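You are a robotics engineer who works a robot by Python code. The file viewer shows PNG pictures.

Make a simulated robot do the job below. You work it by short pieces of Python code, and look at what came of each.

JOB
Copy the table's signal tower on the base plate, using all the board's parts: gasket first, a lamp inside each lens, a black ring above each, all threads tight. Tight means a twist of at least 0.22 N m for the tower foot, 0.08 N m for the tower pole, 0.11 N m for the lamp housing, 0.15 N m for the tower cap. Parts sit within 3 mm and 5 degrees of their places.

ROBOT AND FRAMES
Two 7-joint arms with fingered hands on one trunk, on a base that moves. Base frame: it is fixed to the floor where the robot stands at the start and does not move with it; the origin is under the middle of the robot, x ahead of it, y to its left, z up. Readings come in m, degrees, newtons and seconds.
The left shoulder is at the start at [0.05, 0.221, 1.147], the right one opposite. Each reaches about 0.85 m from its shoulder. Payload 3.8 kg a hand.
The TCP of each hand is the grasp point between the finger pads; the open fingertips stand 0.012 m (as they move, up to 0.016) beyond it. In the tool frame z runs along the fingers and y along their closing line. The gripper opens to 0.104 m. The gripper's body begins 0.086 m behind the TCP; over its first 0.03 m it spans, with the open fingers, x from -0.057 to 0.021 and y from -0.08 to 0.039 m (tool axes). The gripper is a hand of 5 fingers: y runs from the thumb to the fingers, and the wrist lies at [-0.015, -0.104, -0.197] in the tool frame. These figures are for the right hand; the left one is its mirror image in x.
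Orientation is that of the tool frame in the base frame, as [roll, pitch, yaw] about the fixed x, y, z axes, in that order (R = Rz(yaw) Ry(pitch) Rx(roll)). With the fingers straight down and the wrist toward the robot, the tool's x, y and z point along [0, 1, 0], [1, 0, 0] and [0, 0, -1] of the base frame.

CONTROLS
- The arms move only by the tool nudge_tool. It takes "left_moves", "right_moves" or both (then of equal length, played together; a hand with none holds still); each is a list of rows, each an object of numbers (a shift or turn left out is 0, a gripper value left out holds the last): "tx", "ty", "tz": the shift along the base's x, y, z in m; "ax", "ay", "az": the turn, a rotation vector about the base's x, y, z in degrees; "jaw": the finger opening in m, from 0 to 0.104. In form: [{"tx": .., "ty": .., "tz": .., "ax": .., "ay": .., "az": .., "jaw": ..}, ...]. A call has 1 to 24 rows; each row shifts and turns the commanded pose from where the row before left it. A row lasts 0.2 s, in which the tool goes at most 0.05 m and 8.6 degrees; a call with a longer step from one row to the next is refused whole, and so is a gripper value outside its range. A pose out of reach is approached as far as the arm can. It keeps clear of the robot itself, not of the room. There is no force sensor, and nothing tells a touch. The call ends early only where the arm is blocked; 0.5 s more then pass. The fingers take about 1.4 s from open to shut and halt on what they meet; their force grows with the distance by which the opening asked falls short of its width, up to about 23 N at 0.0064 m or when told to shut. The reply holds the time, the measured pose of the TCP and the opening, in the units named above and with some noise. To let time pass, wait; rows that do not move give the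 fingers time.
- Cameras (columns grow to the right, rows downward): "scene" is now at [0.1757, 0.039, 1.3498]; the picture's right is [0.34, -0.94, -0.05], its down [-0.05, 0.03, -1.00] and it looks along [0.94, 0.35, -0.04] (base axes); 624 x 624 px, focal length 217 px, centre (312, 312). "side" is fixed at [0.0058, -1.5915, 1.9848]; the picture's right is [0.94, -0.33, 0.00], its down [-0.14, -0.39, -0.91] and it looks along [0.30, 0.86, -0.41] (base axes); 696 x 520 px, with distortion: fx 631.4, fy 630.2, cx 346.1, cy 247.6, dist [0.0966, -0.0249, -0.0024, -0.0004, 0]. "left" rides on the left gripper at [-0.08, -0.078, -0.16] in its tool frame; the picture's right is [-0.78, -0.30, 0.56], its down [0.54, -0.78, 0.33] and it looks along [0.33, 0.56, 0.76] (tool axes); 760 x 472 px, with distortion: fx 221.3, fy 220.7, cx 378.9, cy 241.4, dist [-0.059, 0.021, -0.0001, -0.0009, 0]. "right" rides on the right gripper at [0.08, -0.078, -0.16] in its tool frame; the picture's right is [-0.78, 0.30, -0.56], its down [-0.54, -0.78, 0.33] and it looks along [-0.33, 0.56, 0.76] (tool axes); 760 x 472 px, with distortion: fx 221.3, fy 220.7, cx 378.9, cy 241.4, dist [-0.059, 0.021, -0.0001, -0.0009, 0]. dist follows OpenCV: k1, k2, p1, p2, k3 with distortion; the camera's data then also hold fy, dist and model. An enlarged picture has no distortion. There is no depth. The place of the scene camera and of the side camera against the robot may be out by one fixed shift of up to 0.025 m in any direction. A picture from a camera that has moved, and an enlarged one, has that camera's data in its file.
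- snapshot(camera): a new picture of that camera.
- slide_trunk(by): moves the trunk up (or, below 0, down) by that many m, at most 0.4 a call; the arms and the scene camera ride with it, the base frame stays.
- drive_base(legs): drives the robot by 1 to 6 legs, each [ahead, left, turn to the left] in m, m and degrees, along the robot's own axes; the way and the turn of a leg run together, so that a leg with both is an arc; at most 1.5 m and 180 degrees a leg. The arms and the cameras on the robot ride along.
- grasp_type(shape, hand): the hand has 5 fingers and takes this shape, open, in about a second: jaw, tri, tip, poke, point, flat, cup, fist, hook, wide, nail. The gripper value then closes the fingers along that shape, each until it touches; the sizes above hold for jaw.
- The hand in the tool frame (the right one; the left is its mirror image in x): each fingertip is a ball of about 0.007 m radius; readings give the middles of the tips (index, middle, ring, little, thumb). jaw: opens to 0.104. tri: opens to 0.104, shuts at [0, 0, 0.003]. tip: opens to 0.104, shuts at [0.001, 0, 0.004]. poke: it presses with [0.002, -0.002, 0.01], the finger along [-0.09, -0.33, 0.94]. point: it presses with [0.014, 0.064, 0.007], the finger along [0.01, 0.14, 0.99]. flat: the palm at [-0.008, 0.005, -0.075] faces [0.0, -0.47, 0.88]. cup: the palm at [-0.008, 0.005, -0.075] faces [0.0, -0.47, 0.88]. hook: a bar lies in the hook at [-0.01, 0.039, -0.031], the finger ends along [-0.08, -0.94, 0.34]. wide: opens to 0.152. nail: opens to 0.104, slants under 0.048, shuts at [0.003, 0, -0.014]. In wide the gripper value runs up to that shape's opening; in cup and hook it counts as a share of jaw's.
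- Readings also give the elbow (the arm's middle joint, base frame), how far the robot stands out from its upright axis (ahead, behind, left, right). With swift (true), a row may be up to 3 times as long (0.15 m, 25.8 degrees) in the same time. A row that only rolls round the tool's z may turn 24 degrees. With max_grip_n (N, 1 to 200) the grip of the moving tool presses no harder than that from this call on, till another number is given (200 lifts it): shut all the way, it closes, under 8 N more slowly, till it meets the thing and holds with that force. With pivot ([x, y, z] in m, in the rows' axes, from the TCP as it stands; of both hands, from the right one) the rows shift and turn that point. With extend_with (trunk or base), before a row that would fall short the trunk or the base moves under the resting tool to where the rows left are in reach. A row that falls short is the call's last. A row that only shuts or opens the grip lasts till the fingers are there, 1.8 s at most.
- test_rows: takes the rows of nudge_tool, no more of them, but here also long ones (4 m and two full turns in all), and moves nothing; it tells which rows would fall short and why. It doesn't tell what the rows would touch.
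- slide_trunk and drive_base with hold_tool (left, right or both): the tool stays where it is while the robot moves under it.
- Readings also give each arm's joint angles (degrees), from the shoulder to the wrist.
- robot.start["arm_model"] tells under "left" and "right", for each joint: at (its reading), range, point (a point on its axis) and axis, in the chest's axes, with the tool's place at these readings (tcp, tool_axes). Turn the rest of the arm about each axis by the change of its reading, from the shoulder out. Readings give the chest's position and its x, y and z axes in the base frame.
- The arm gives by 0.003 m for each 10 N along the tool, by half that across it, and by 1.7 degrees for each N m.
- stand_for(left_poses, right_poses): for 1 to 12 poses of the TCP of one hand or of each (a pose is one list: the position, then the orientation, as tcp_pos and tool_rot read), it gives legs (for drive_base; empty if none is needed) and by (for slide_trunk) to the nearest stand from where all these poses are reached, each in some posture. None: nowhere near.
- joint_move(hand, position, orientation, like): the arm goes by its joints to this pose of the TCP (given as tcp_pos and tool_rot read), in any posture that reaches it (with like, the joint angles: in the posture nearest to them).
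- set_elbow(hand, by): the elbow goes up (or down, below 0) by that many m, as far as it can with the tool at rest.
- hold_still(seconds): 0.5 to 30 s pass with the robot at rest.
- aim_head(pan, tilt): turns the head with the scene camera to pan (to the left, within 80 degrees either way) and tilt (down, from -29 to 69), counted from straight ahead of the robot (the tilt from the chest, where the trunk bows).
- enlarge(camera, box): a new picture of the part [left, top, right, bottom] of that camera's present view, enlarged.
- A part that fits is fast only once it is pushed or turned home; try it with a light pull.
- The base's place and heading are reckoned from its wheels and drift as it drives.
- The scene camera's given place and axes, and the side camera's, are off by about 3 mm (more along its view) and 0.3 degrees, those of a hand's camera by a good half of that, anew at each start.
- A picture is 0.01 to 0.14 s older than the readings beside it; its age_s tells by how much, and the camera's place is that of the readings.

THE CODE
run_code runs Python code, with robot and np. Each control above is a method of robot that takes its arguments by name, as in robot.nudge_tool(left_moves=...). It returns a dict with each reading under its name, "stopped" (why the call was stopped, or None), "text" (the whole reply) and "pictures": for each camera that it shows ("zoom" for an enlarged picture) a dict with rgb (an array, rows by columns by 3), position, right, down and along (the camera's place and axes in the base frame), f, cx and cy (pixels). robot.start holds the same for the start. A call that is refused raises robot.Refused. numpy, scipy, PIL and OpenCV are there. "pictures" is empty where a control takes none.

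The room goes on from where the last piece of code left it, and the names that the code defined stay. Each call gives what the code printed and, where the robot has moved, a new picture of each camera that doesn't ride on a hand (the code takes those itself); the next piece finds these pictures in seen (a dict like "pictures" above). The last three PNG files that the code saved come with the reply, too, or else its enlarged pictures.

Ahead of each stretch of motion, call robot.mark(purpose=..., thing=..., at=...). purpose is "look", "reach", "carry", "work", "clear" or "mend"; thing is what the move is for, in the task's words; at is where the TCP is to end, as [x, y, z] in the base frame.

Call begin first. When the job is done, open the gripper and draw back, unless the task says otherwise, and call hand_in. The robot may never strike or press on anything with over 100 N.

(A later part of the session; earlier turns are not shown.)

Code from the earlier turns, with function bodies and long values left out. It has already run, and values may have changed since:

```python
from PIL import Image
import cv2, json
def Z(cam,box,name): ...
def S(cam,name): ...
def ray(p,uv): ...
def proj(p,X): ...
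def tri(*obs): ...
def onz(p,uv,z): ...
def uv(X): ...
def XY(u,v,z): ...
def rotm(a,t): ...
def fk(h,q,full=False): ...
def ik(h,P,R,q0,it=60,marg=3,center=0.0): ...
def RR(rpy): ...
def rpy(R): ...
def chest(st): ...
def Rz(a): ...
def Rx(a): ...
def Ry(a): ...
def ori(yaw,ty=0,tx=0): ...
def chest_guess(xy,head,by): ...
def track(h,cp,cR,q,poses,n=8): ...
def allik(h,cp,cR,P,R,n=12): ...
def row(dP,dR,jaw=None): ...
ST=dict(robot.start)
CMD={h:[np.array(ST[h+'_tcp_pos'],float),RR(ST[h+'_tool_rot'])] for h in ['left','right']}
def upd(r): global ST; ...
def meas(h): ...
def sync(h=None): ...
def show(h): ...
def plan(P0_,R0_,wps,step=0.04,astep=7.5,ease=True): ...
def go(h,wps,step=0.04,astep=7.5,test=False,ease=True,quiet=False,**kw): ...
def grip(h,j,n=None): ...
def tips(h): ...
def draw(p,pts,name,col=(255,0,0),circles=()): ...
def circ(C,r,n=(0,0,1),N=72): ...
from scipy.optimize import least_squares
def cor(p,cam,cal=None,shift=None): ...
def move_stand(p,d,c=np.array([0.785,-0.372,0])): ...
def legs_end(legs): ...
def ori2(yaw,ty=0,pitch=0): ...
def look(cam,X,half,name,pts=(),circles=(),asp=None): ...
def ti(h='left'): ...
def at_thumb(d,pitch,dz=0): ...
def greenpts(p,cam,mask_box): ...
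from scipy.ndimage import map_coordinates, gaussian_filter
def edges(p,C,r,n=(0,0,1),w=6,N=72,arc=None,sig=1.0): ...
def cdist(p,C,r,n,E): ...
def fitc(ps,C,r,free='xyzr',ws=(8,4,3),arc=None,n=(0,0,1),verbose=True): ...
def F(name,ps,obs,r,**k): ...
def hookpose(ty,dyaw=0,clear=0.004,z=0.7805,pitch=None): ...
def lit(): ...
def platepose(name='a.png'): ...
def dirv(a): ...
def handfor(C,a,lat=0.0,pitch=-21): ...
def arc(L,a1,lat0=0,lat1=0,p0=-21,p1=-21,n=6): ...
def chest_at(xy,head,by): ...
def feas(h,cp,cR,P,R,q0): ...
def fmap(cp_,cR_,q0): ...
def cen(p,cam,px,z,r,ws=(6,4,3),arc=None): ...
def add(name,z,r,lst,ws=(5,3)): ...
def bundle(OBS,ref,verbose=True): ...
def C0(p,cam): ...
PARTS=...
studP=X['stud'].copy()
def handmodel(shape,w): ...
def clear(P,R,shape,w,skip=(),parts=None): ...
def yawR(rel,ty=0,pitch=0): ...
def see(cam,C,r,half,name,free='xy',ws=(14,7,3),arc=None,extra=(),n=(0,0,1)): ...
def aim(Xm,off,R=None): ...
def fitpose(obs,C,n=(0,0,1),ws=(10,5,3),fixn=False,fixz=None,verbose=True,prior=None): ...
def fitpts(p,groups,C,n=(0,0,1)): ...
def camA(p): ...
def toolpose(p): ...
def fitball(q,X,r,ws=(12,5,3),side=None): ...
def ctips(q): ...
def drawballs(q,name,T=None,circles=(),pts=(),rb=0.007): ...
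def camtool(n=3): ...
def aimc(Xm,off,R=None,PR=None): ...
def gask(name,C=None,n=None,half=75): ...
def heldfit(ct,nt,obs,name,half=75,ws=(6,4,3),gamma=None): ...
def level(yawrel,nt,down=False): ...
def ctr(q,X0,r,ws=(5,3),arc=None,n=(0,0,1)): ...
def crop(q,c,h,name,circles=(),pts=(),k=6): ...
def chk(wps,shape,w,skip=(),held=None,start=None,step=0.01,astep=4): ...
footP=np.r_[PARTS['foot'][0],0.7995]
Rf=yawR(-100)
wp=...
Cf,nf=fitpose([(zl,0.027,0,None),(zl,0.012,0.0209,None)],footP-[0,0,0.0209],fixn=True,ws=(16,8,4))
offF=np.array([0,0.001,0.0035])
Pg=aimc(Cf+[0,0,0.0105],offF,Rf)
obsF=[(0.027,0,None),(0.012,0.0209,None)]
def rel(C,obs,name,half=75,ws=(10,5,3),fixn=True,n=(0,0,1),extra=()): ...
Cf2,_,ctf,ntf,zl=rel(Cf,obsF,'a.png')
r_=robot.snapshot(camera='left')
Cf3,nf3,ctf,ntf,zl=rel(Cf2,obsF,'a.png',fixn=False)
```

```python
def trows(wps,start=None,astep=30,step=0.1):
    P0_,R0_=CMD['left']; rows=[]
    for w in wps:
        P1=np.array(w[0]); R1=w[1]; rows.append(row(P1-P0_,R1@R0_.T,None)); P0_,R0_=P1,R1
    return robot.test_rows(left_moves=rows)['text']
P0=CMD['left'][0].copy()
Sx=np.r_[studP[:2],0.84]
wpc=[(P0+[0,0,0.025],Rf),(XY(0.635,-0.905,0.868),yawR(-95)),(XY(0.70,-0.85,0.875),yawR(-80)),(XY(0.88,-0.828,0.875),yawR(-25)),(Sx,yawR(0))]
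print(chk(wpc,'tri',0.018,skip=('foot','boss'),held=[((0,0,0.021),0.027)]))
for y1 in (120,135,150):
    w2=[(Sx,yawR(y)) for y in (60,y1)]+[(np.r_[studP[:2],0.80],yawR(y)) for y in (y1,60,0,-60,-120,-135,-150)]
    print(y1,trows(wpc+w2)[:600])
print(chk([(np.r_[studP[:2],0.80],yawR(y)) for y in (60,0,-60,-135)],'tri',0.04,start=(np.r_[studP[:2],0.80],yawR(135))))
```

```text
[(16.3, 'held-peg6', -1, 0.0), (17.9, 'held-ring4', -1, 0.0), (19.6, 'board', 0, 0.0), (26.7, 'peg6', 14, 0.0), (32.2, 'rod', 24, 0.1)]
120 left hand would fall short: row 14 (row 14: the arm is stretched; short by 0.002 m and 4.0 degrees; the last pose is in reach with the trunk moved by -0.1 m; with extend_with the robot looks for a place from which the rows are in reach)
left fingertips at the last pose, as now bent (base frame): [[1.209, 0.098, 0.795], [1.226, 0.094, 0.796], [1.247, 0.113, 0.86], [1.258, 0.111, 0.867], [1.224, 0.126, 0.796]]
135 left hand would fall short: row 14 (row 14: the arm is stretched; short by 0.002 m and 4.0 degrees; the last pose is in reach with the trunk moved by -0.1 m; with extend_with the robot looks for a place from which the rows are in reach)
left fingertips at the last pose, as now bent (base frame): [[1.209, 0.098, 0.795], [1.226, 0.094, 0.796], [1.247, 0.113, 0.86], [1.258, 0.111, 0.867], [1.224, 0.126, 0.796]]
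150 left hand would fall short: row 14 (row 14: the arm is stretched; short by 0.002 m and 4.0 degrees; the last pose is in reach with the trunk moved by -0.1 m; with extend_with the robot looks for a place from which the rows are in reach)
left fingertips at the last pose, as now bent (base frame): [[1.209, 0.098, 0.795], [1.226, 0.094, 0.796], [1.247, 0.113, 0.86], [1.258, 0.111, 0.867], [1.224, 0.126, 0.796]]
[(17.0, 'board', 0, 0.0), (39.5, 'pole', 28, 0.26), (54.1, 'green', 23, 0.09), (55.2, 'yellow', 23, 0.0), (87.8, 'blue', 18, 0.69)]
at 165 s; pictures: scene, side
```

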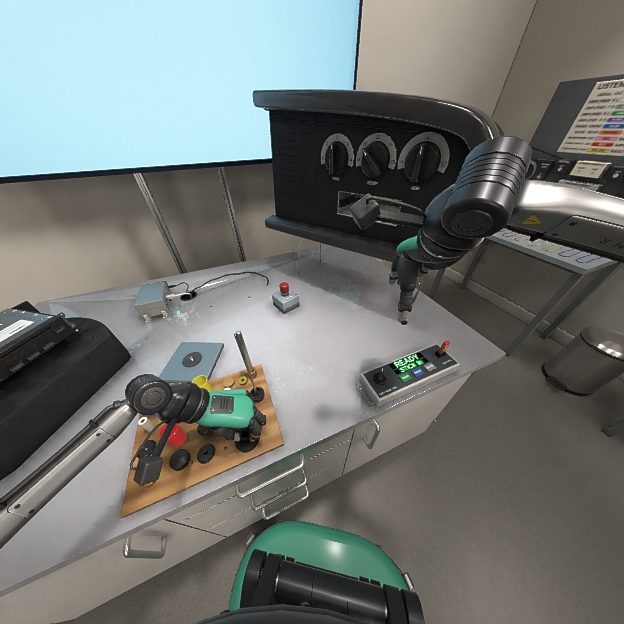

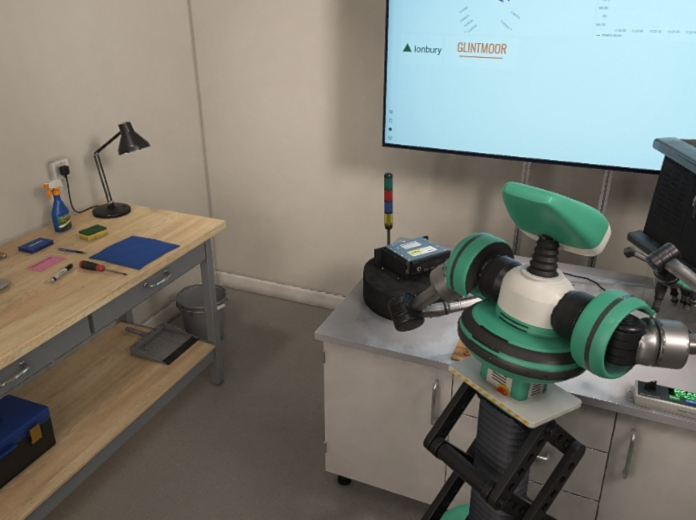

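```python
robot.mark(purpose='carry',thing='tower foot',at=[1.2195,0.110,0.80])
go('left',[(P0+[0,0,0.02],Rf)],step=0.01,ease=False,quiet=True)
Cx,nx,ctf,ntf,zl=rel(Cf3+[0,0,0.02],obsF,'a.png',fixn=False)
assert abs(ctf[2]-0.014)<0.004
wpc=[(XY(0.635,-0.905,0.868),yawR(-95)),(XY(0.70,-0.85,0.875),yawR(-80)),(XY(0.88,-0.828,0.875),yawR(-30)),(np.r_[studP[:2],0.86],yawR(0)),(np.r_[studP[:2],0.835],yawR(120))]
rows,poses=plan(*CMD['left'],wpc,0.04,8.4); print(len(rows))
go('left',wpc,astep=8.4)
Cx,nx,ctf,ntf,zl=rel(camtool(1)[0]+camtool(1)[1]@ctf,obsF,'b.png',fixn=False,half=90)
zs=look('scene',studP+[0,0,0.02],30,'c.png')
```

```text
pose [ 1.1124 -0.1762  0.7977] tilt(deg) x,y [ 0.7 -1.3] inl 94 / 107
in tool [-0.0007  0.0012  0.0142] n [-0.0032  0.0247 -0.9997]
29
left t 172.5 P [1.2215 0.1114 0.8355] dP(mm) [1.2 0.9 0.5] dR [0.12 0.08 0.1 ] gap 0.0179 q [52.4, 1.4, 34.2, 55.1, -57.4, -115.4, 114.4] el [1.0734, -0.1452, 1.0221]
pose [1.2186 0.1148 0.8212] tilt(deg) x,y [-0.4 -0.2] inl 99 / 120
in tool [-0.001   0.0009  0.0141] n [ 0.0003  0.0064 -1.    ]
at 173 s; pictures: scene, side, a.png, b.png, c.png
```

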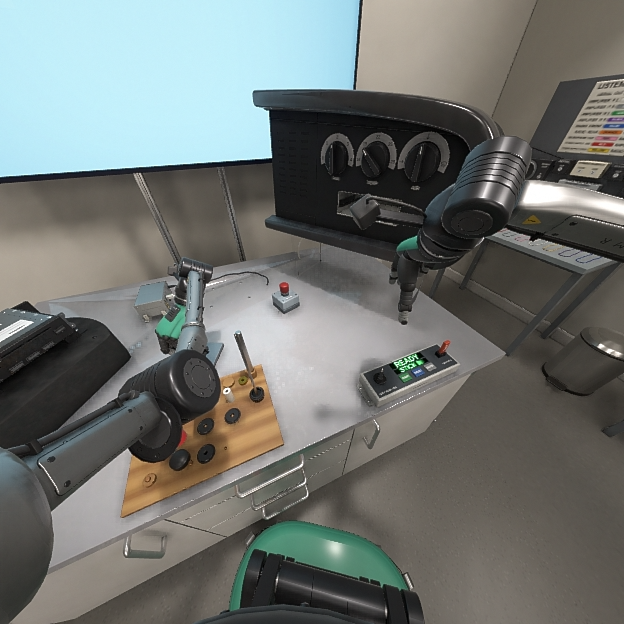

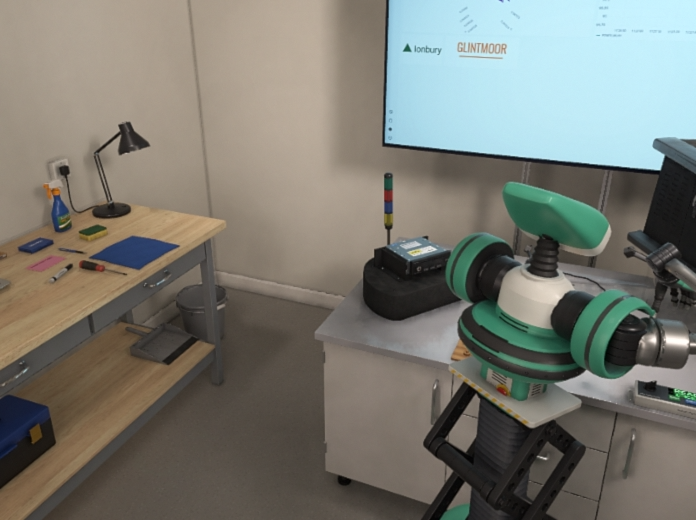

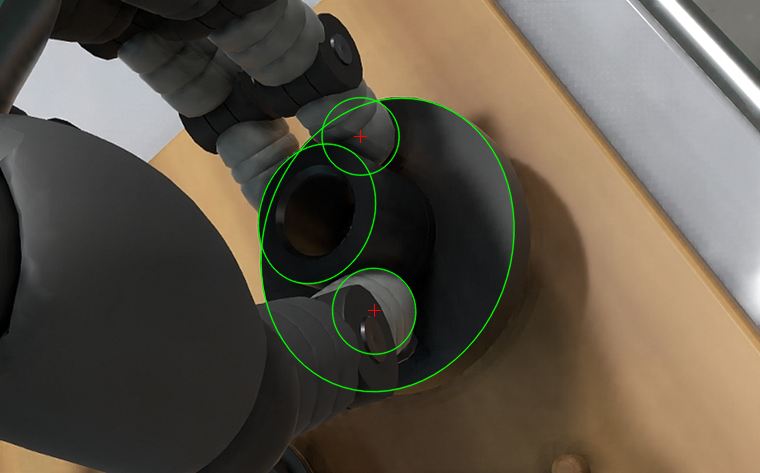

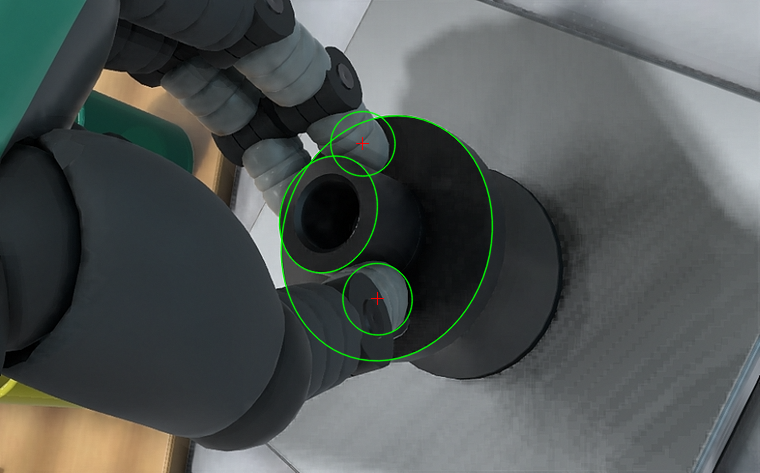

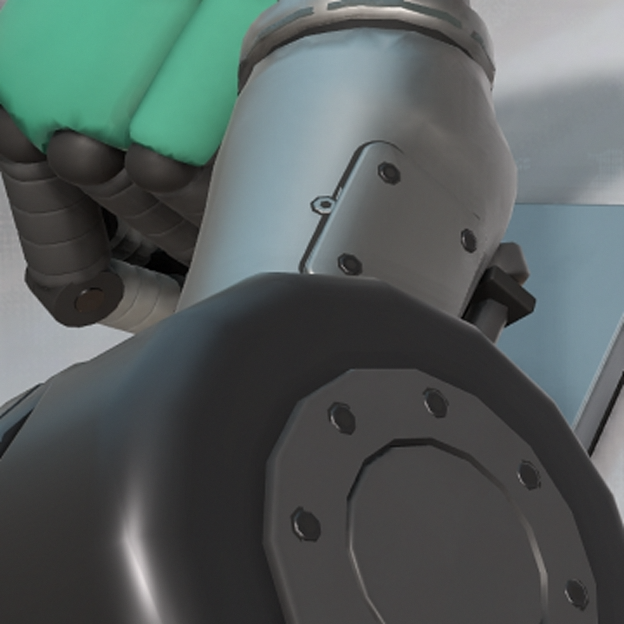

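```python
def bright(q,name,g=0.55,k=2,circles=(),pts=()):
    im=np.clip((q['rgb'].astype(float)/255)**g*255*1.1,0,255).astype(np.uint8)
    im=np.ascontiguousarray(cv2.resize(im,None,fx=k,fy=k,interpolation=cv2.INTER_CUBIC))
    for c_ in circles:
        w=proj(q,circ(*c_))*k-0.5; cv2.polylines(im,[np.round(w*16).astype(np.int32)],True,(0,255,0),1,cv2.LINE_AA,4)
    for X in pts:
        w=proj(q,X)*k; cv2.drawMarker(im,(int(w[0]),int(w[1])),(255,0,0),cv2.MARKER_CROSS,12,1)
    Image.fromarray(im).save(name)
zl=cor(look('left',np.r_[Cx[:2],0.80],60,None),'left')
G0=np.array([1.2185,0.110,0.7755])
bright(zl,'a.png',circles=[(G0,0.027),(G0+[0,0,0.003],0.027),(Cx,0.027),(Cx-[0,0,0.0066],0.027)])
z2=look('scene',np.r_[PARTS['rod'][0],0.88],60,'b.png',pts=[np.r_[PARTS['rod'][0],1.009],np.r_[PARTS['pole'][0],0.945]])
```

```text
at 173 s; pictures: a.png, b.png
```

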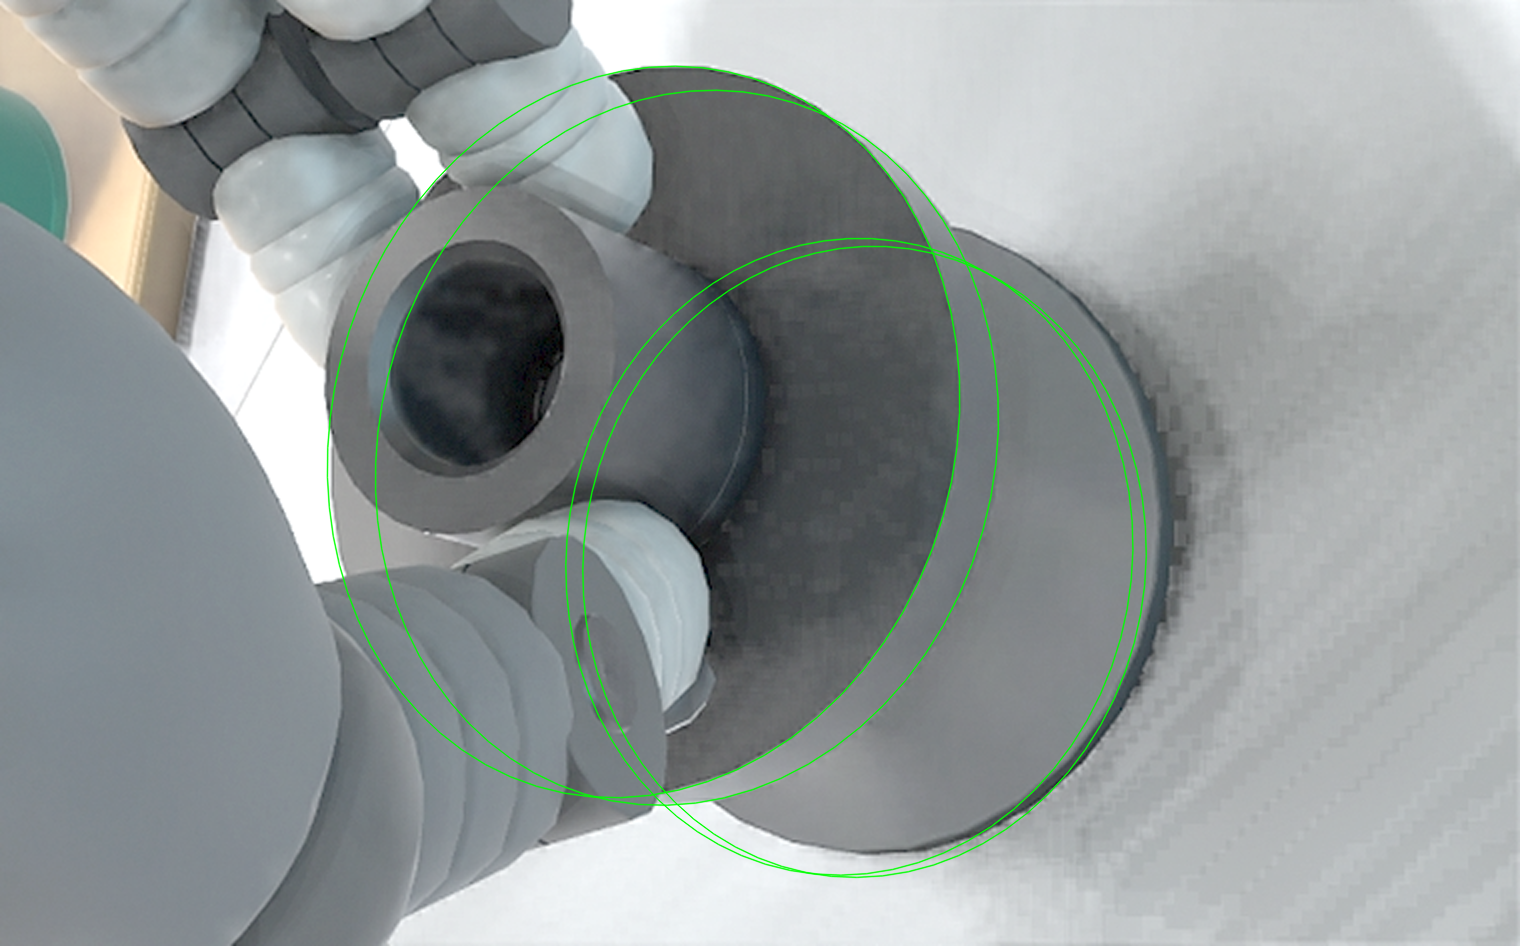

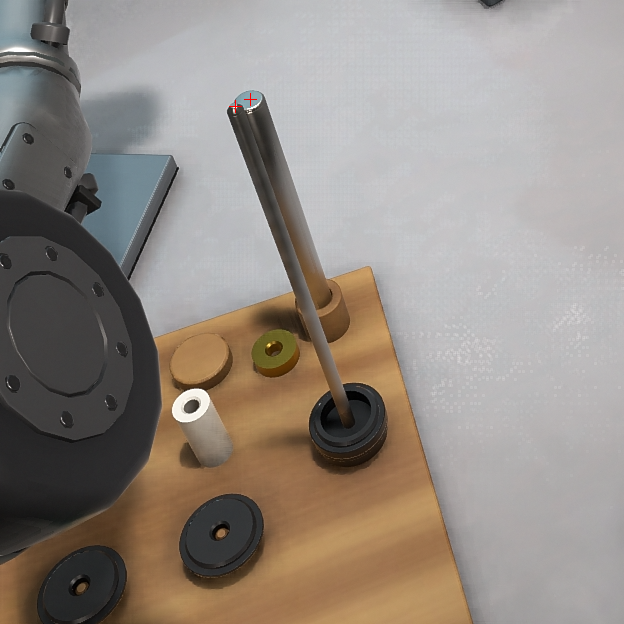

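```python
def snap_edges(q,pts,k=2,w=3,dens=4):
    """densify a hand-picked polyline (in k-times picture pixels) and snap it to the strongest edge"""
    from scipy.interpolate import splprep,splev
    pts=np.array(pts,float)/k; tck,u=splprep(pts.T,s=0,k=min(3,len(pts)-1)); uu=np.linspace(0,1,len(pts)*dens)
    P=np.array(splev(uu,tck)).T; T=np.array(splev(uu,tck,der=1)).T; N=np.stack([T[:,1],-T[:,0]],1); N/=np.linalg.norm(N,axis=1)[:,None]
    im=gaussian_filter(q['rgb'].astype(float),(0.8,0.8,0)); s=np.arange(-w,w+.01,.2); out=[]
    for p,n in zip(P,N):
        X=p+s[:,None]*n; pr=np.stack([map_coordinates(im[...,c],[X[:,1]-.5,X[:,0]-.5],order=1) for c in range(3)],1)
        g=np.linalg.norm(np.gradient(pr,axis=0),axis=1); j=g.argmax()
        if 0<j<len(s)-1: out.append(X[j])
    return np.array(out)
def fitE(q,groups,C,free='xyz',n=(0,0,1)):
    x=np.array(C,float); idx=['xyz'.index(c) for c in free]; n=np.array(n,float)
    def fr(y):
        z=x.copy(); z[idx]=y; return np.concatenate([cdist(q,z+o*n,r,n,E) for r,o,E in groups])
    s=least_squares(fr,x[idx],x_scale=1e-3,loss='soft_l1',f_scale=0.5); x[idx]=s.x
    J=s.jac; sd=np.sqrt(np.diag(np.linalg.inv(J.T@J)))*max(s.fun.std(),0.2)
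    print('fitE',x,'rms',s.fun.std().round(2),'sd(mm)',(sd*1000).round(2)); return x
Et=snap_edges(zl,[(715,801),(780,835),(860,852),(930,848)],w=2)
Eb=snap_edges(zl,[(1020,815),(1090,755),(1140,675),(1168,570),(1166,470),(1140,375),(1095,305)],w=2)
Et2=snap_edges(zl,[(957,228),(990,238),(1025,254)],w=2)
Gf=fitE(zl,[(0.027,0,Et),(0.027,-0.003,Eb),(0.027,0,Et2)],G0+[0,0,0.003])
Ff,_=fitpose([(zl,0.027,0,None),(zl,0.012,0.0209,None)],Cx,fixn=True,ws=(4,3))
Ef=snap_edges(zl,[(612,74),(680,66),(760,80),(825,115)],w=2); Ef2=snap_edges(zl,[(330,455),(332,520),(345,570)],w=2); Ef3=snap_edges(zl,[(850,127),(905,172),(950,225)],w=2); Ef4=snap_edges(zl,[(670,803),(690,802),(710,801)],w=2)
Ff2=fitE(zl,[(0.027,0,Ef),(0.027,0,Ef2),(0.027,-0.0066,Ef3),(0.027,-0.0066,Ef4)],Cx)
print(Gf-Ff,Gf-Ff2)
bright(zl,'a.png',circles=[(Gf,0.027),(Gf-[0,0,0.003],0.027),(Ff,0.027),(Ff-[0,0,0.0066],0.027)])
```

```text
fitE [1.2184 0.1129 0.7782] rms 0.91 sd(mm) [0.12 0.08 0.36]
pose [1.2185 0.1148 0.8212] tilt(deg) x,y [0. 0.] inl 100 / 120
fitE [1.2186 0.1149 0.8209] rms 0.37 sd(mm) [0.04 0.02 0.07]
[-0.0002 -0.0019 -0.043 ] [-0.0002 -0.002  -0.0427]
at 173 s; pictures: a.png
```

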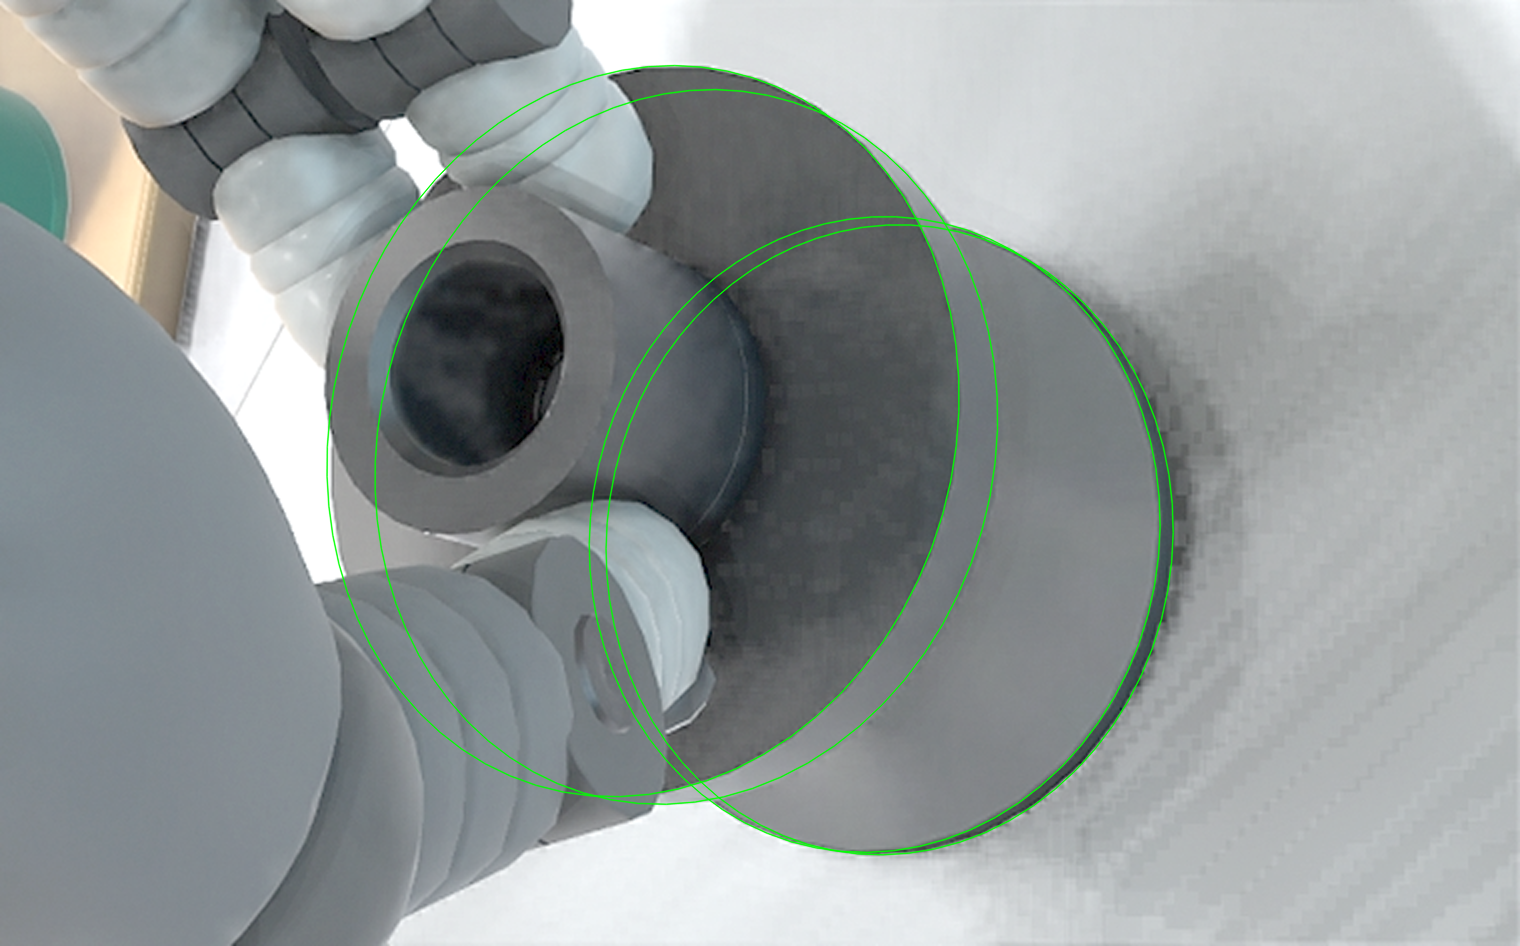

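```python
R120=yawR(120)
go('left',[(CMD['left'][0]+[-0.0002,-0.0019,-0.027],R120)],step=0.012)
zl=cor(look('left',np.r_[Gf[:2],0.788],60,None),'left'); P_,R_=toolpose(zl)
Ff,nf=fitpose([(zl,0.027,0,None),(zl,0.012,0.0209,None)],P_+R_@ctf,fixn=True,ws=(4,3))
print(Gf-Ff)
bright(zl,'a.png',circles=[(Gf,0.027),(Gf-[0,0,0.003],0.027),(Ff,0.027),(Ff-[0,0,0.0066],0.027)])
```

```text
left t 173.6 P [1.2201 0.1084 0.8085] dP(mm) [-0.  -0.2  0.5] dR [0.12 0.08 0.  ] gap 0.018 q [51.5, 1.6, 35.1, 51.9, -56.2, -112.3, 117.1] el [1.0723, -0.1431, 1.0155]
pose [1.2178 0.1126 0.7944] tilt(deg) x,y [0. 0.] inl 99 / 117
[ 0.0005  0.0003 -0.0162]
at 174 s; pictures: scene, side, a.png
```

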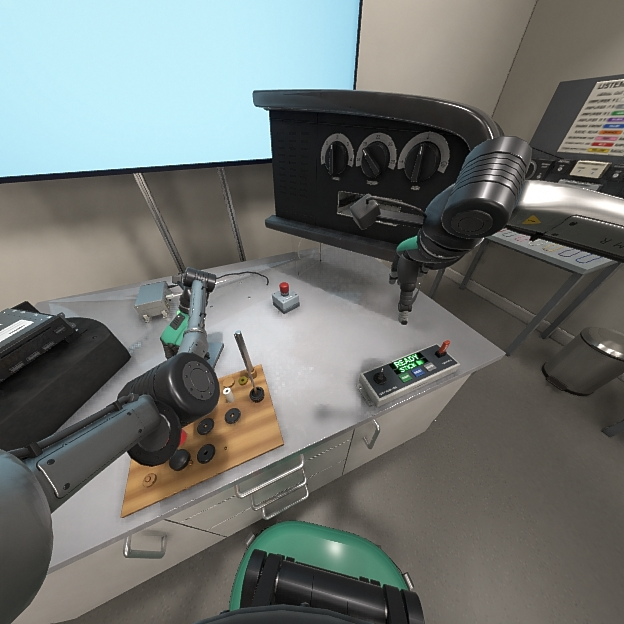

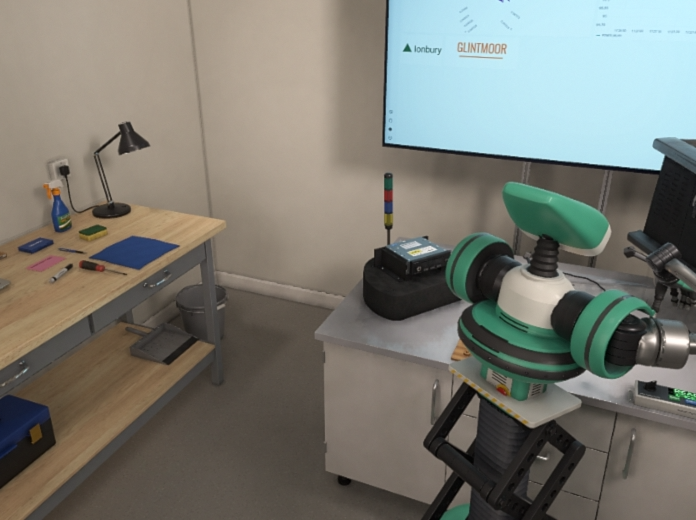

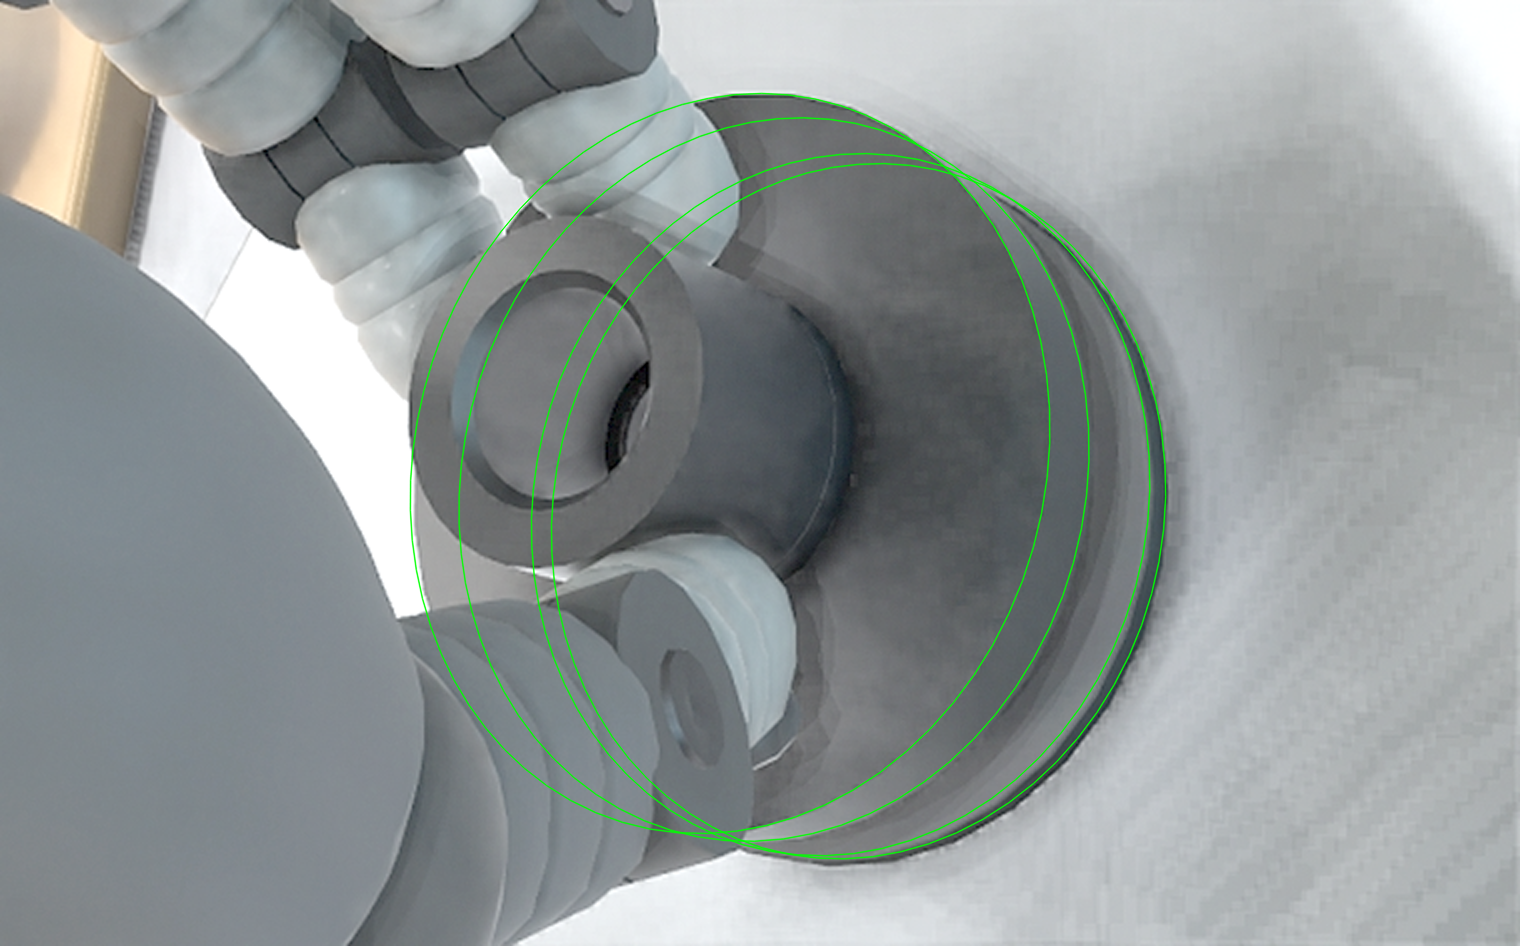

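```python
Eb=snap_edges(zl,[(780,857),(860,866),(950,845),(1040,785),(1110,700),(1155,595),(1168,490),(1155,390),(1115,300),(1060,240)],w=2)
Gf2=fitE(zl,[(0.027,-0.003,Eb)],Gf,free='xy'); d=Gf2-Ff; print(d)
def footrel(name):
    zl=cor(look('left',np.r_[Gf[:2],0.786],60,None),'left'); P_,R_=toolpose(zl)
    F,n=fitpose([(zl,0.027,0,None),(zl,0.012,0.0209,None)],P_+R_@ctf,ws=(10,5,3))
    print('tool',P_,'in tool',R_.T@(F-P_),'F-G',F-Gf2)
    bright(zl,name,circles=[(Gf2-[0,0,0.003],0.027),(F,0.027,n),(F+0.0209*n,0.012,n)]); return F,zl
Pc=CMD['left'][0]+[d[0],d[1],0]
go('left',[(Pc+[0,0,-0.001],R120),(Pc+[0,0,-0.007],R120)],step=0.002,ease=False)
F,zl=footrel('a.png')
```

```text
fitE [1.2189 0.1127 0.7782] rms 0.37 sd(mm) [0.01 0.02]
[ 0.001   0.0001 -0.0162]
left t 174.9 P [1.2206 0.11   0.8035] dP(mm) [-0.5  1.4  2.5] dR [0.22 0.06 0.  ] gap 0.0179 q [51.7, 1.8, 35.4, 50.4, -56.0, -111.4, 118.1] el [1.0707, -0.1409, 1.017]
pose [1.219  0.1138 0.7885] tilt(deg) x,y [-0.3  0.2] inl 104 / 115
tool [1.2198 0.1125 0.8021] in tool [-0.001   0.0011  0.0136] F-G [0.0001 0.0011 0.0103]
at 175 s; pictures: scene, side, a.png
```

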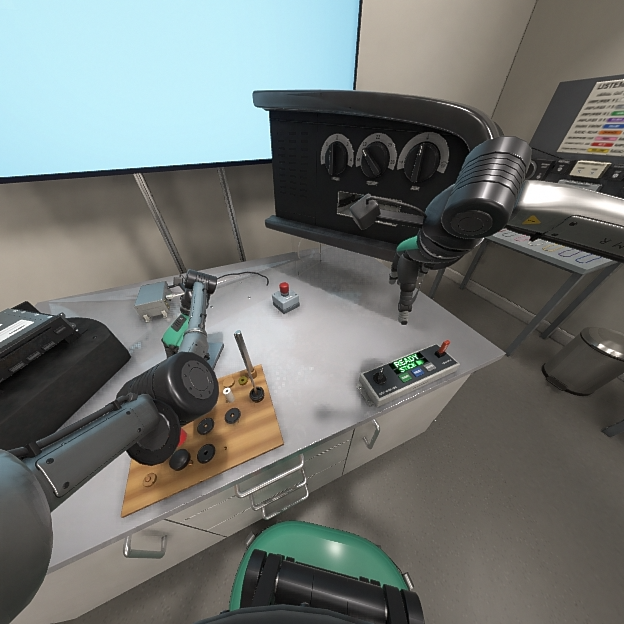

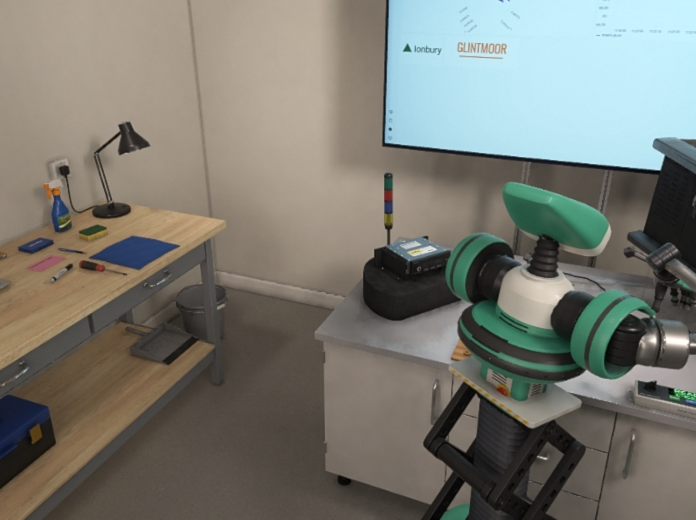

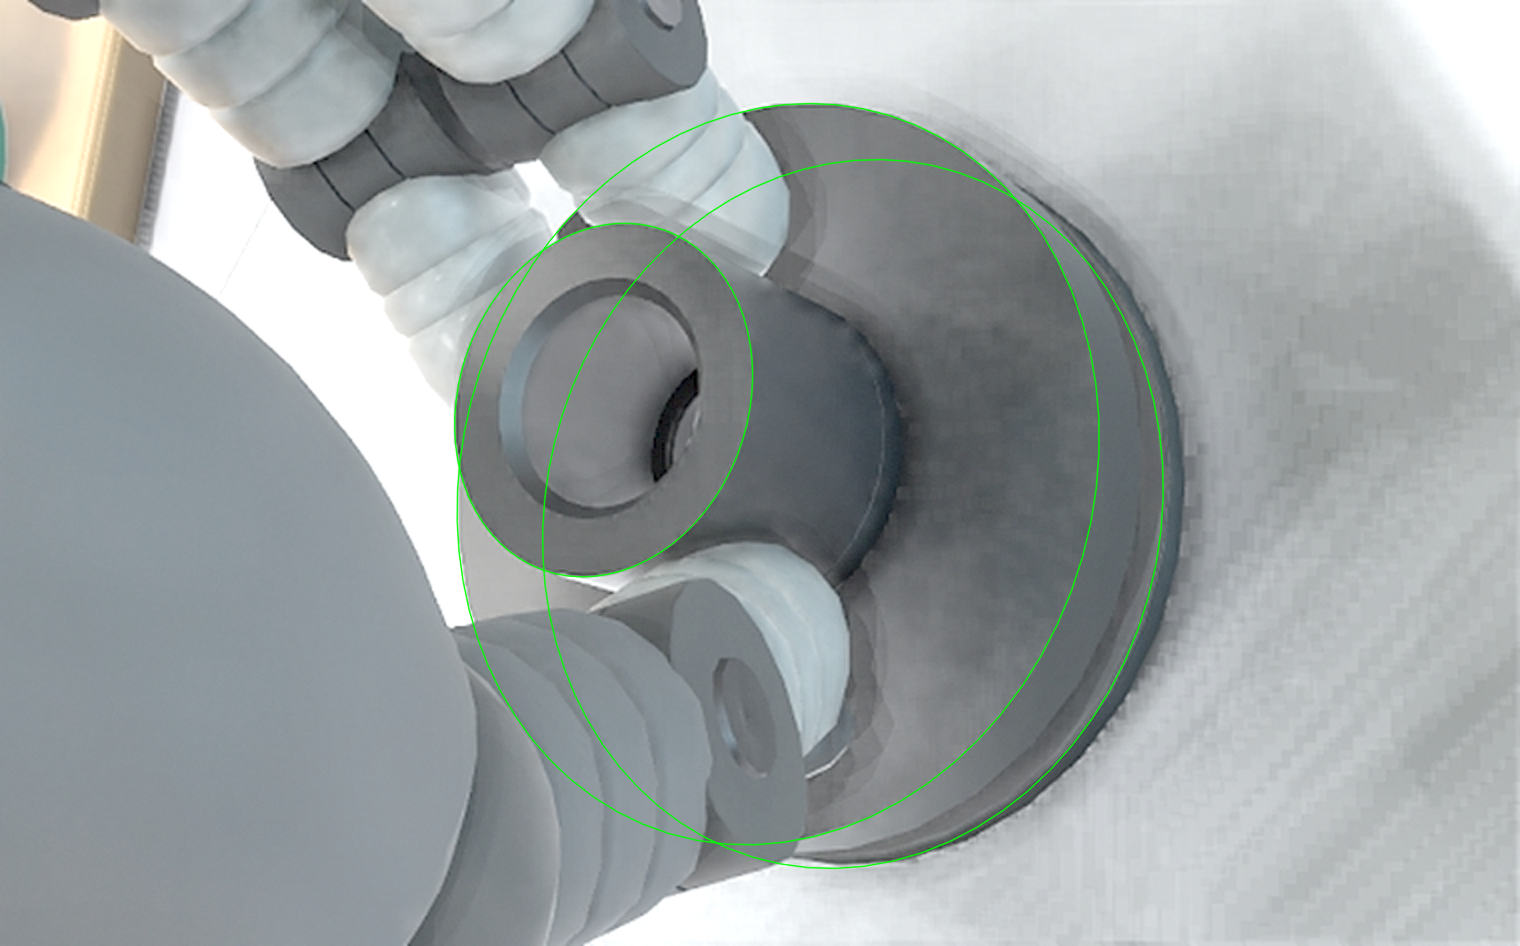

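```python
def gapfoot(name,g0=0.010):
    P_,R_=camtool(1); zl=cor(look('left',P_+R_@ctf+[0,0,-0.003],60,None),'left'); P_,R_=toolpose(zl)
    F,n=fitpose([(zl,0.027,0,None),(zl,0.012,0.0209,None)],P_+R_@ctf,ws=(14,8,5,3))
    # strongest outer edge under the flange, as a height below the flange top
    v=np.array(zl['position'])-F; a0=np.arctan2(v[1],v[0]); aa=a0+np.radians(np.linspace(-35,35,29)); hs=np.arange(0.002,0.02,0.0001)
    im=gaussian_filter(zl['rgb'].astype(float).mean(2),0.8); prof=[]
    for h in hs:
        q=proj(zl,F+np.stack([0.027*np.cos(aa),0.027*np.sin(aa),-h+0*aa],1)); prof.append(map_coordinates(im,[q[:,1]-.5,q[:,0]-.5],order=1).mean())
    g=np.gradient(prof); pk=[(round(hs[i]*1000,1),round(g[i],1)) for i in range(1,len(g)-1) if abs(g[i])>0.4 and abs(g[i])>=max(abs(g[i-1]),abs(g[i+1]))]
    print('tool',P_,'in tool',R_.T@(F-P_),'edges below flange top (mm)',pk)
    if name: bright(zl,name,circles=[(F+0.0209*n,0.012,n)])
    return F,R_.T@(F-P_),zl
def turn(y0,y1,A0_,A1_,off,dz=0,ty=0,astep=8.4,jaw=None,test=True,**kw):
    """turn about the vertical through the part; A0_, A1_: commanded place of the tool point off at start and end"""
    n=max(int(np.ceil(abs(y1-y0)/30)),1); wps=[]
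    for i in range(1,n+1):
        s=i/n; R=yawR(y0+(y1-y0)*s,ty); wps.append((np.array(A0_)*(1-s)+np.array(A1_)*s+[0,0,dz*s]-R@off,R)+(() if jaw is None else (jaw,)))
    return go('left',wps,astep=astep,**kw)
gapfoot(None)
robot.mark(purpose='work',thing='tower foot',at=[1.2195,0.110,0.80])
offf=np.array([-0.001,0.001,0]); Aa=CMD['left'][0]+R120@offf; print(Aa)
Ab=np.array([1.2185,0.1104,Aa[2]])
turn(120,0,Aa,(Aa+Ab)/2,offf,dz=-0.0003)
F,ct_,zl=gapfoot('a.png')
```

```text
pose [1.219  0.1138 0.7885] tilt(deg) x,y [-0.3  0.2] inl 99 / 112
tool [1.2198 0.1125 0.8021] in tool [-0.001   0.0011  0.0136] edges below flange top (mm) [(np.float64(6.9), np.float64(-0.9)), (np.float64(10.6), np.float64(0.8)), (np.float64(12.4), np.float64(-1.8)), (np.float64(13.8), np.float64(-0.4)), (np.float64(15.1), np.float64(4.2)), (np.float64(16.6), np.float64(0.9)), (np.float64(18.4), np.float64(1.0)), (np.float64(19.0), np.float64(0.9)), (np.float64(19.5), np.float64(1.0))]
[1.2204 0.1098 0.801 ]
left t 178.6 P [1.2182 0.1106 0.8022] dP(mm) [0.2 0.5 1.5] dR [ 0.14  0.01 -0.  ] gap 0.0178 q [4.2, 23.4, 15.7, 101.6, 9.4, -71.7, 23.1] el [0.8505, -0.1013, 0.9343]
pose [1.2202 0.1114 0.789 ] tilt(deg) x,y [0.1 0.3] inl 110 / 121
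tool [1.2187 0.1118 0.8023] in tool [-0.0014  0.0006  0.0133] edges below flange top (mm) [(np.float64(6.9), np.float64(-1.8)), (np.float64(8.8), np.float64(2.5)), (np.float64(10.7), np.float64(-2.5)), (np.float64(13.7), np.float64(8.3))]
at 179 s; pictures: scene, side, a.png
```

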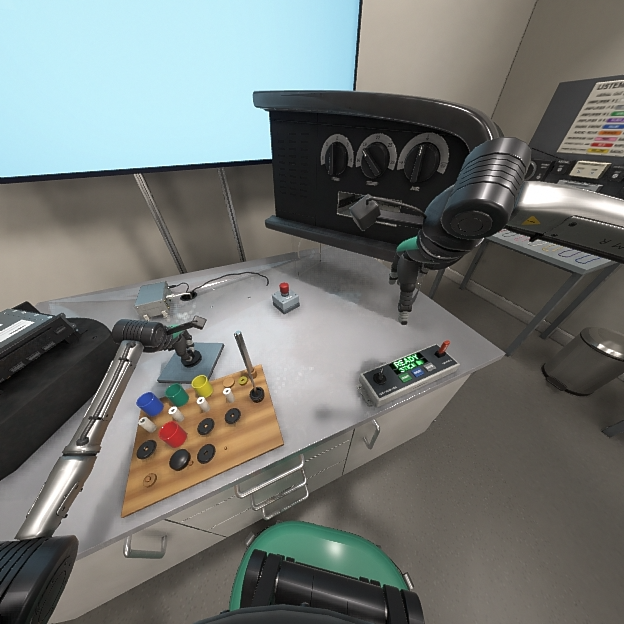

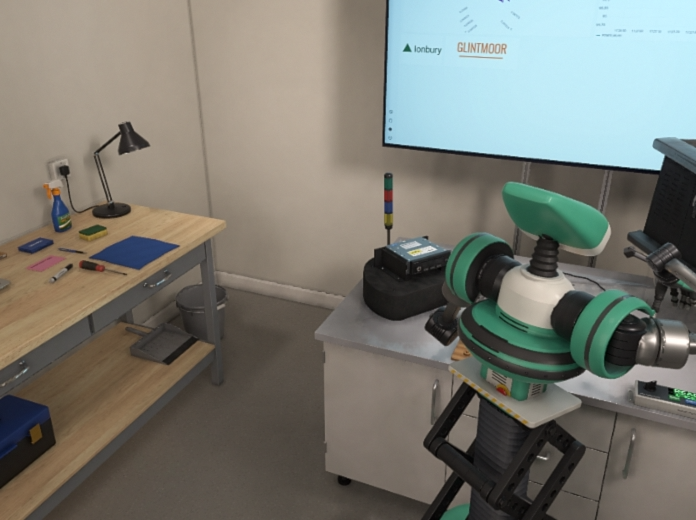

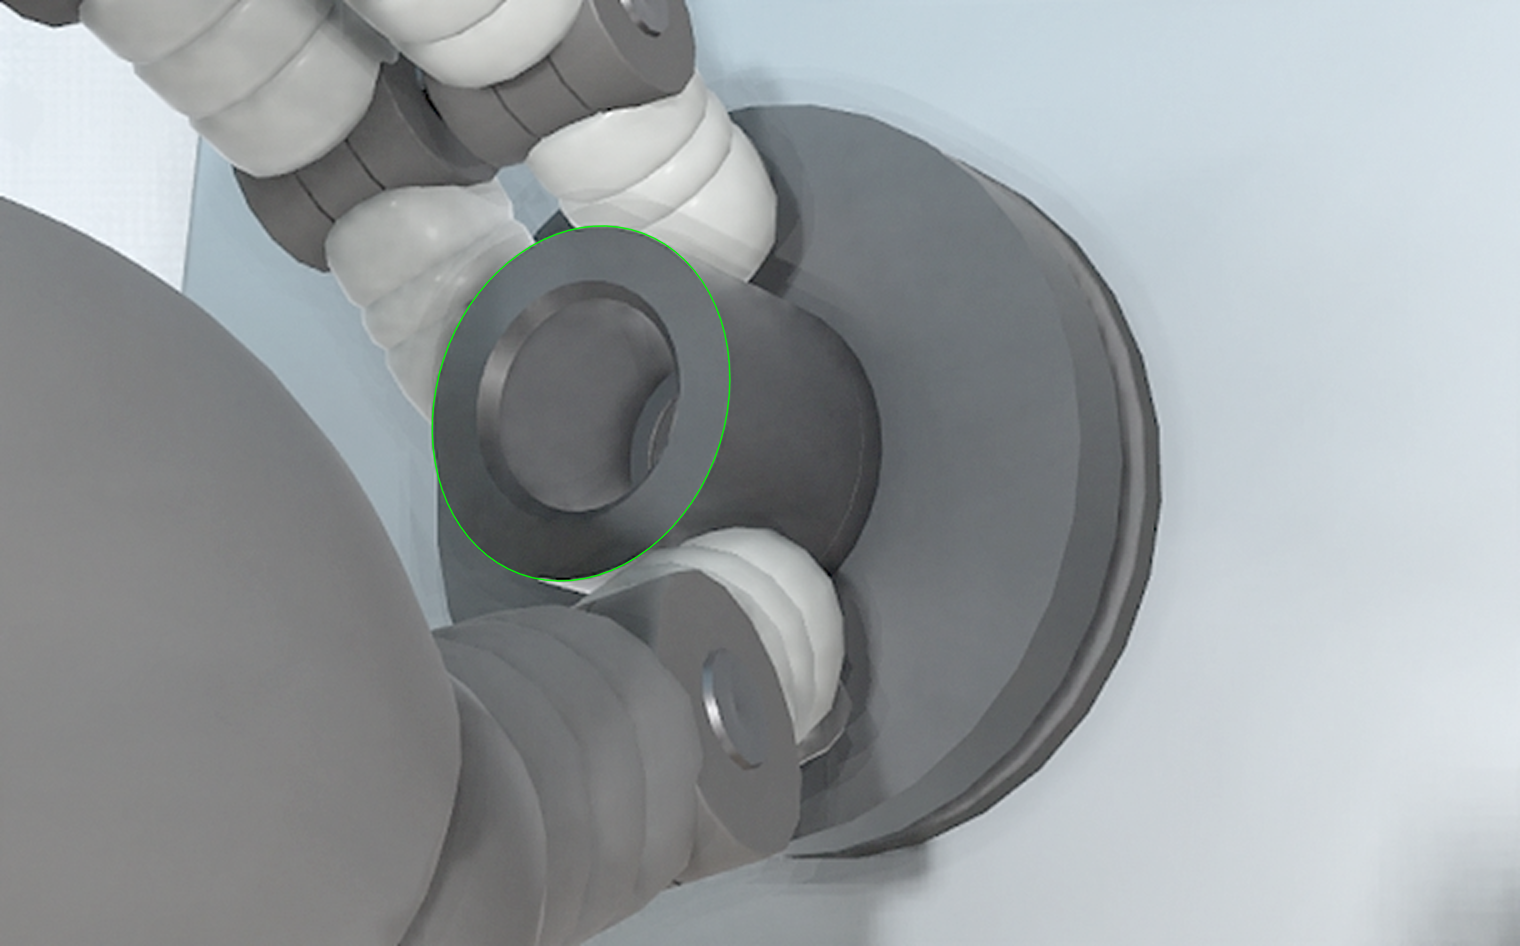

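```python
A0_=CMD['left'][0]+CMD['left'][1]@offf
turn(0,-120,A0_,np.r_[Ab[:2],A0_[2]],offf,dz=-0.0005)
F,ct_,zl=gapfoot('a.png'); zs=look('scene',studP,25,'b.png')
```

```text
left t 182.1 P [1.2199 0.1127 0.8014] dP(mm) [0.8 1.  1.2] dR [ 0.09 -0.29 -0.1 ] gap 0.0168 q [42.4, 42.7, -10.3, 44.4, 74.7, -98.7, -109.0] el [0.9567, -0.0005, 1.0435]
pose [1.2173 0.1101 0.7878] tilt(deg) x,y [ 0.2 -0.3] inl 100 / 108
tool [1.2175 0.1113 0.8014] in tool [-0.0006  0.0011  0.0136] edges below flange top (mm) [(np.float64(7.0), np.float64(-1.1)), (np.float64(9.1), np.float64(-0.6)), (np.float64(10.2), np.float64(-0.4)), (np.float64(12.7), np.float64(4.1)), (np.float64(14.8), np.float64(1.2)), (np.float64(17.4), np.float64(1.9)), (np.float64(17.8), np.float64(1.9))]
at 182 s; pictures: scene, side, a.png, b.png
```

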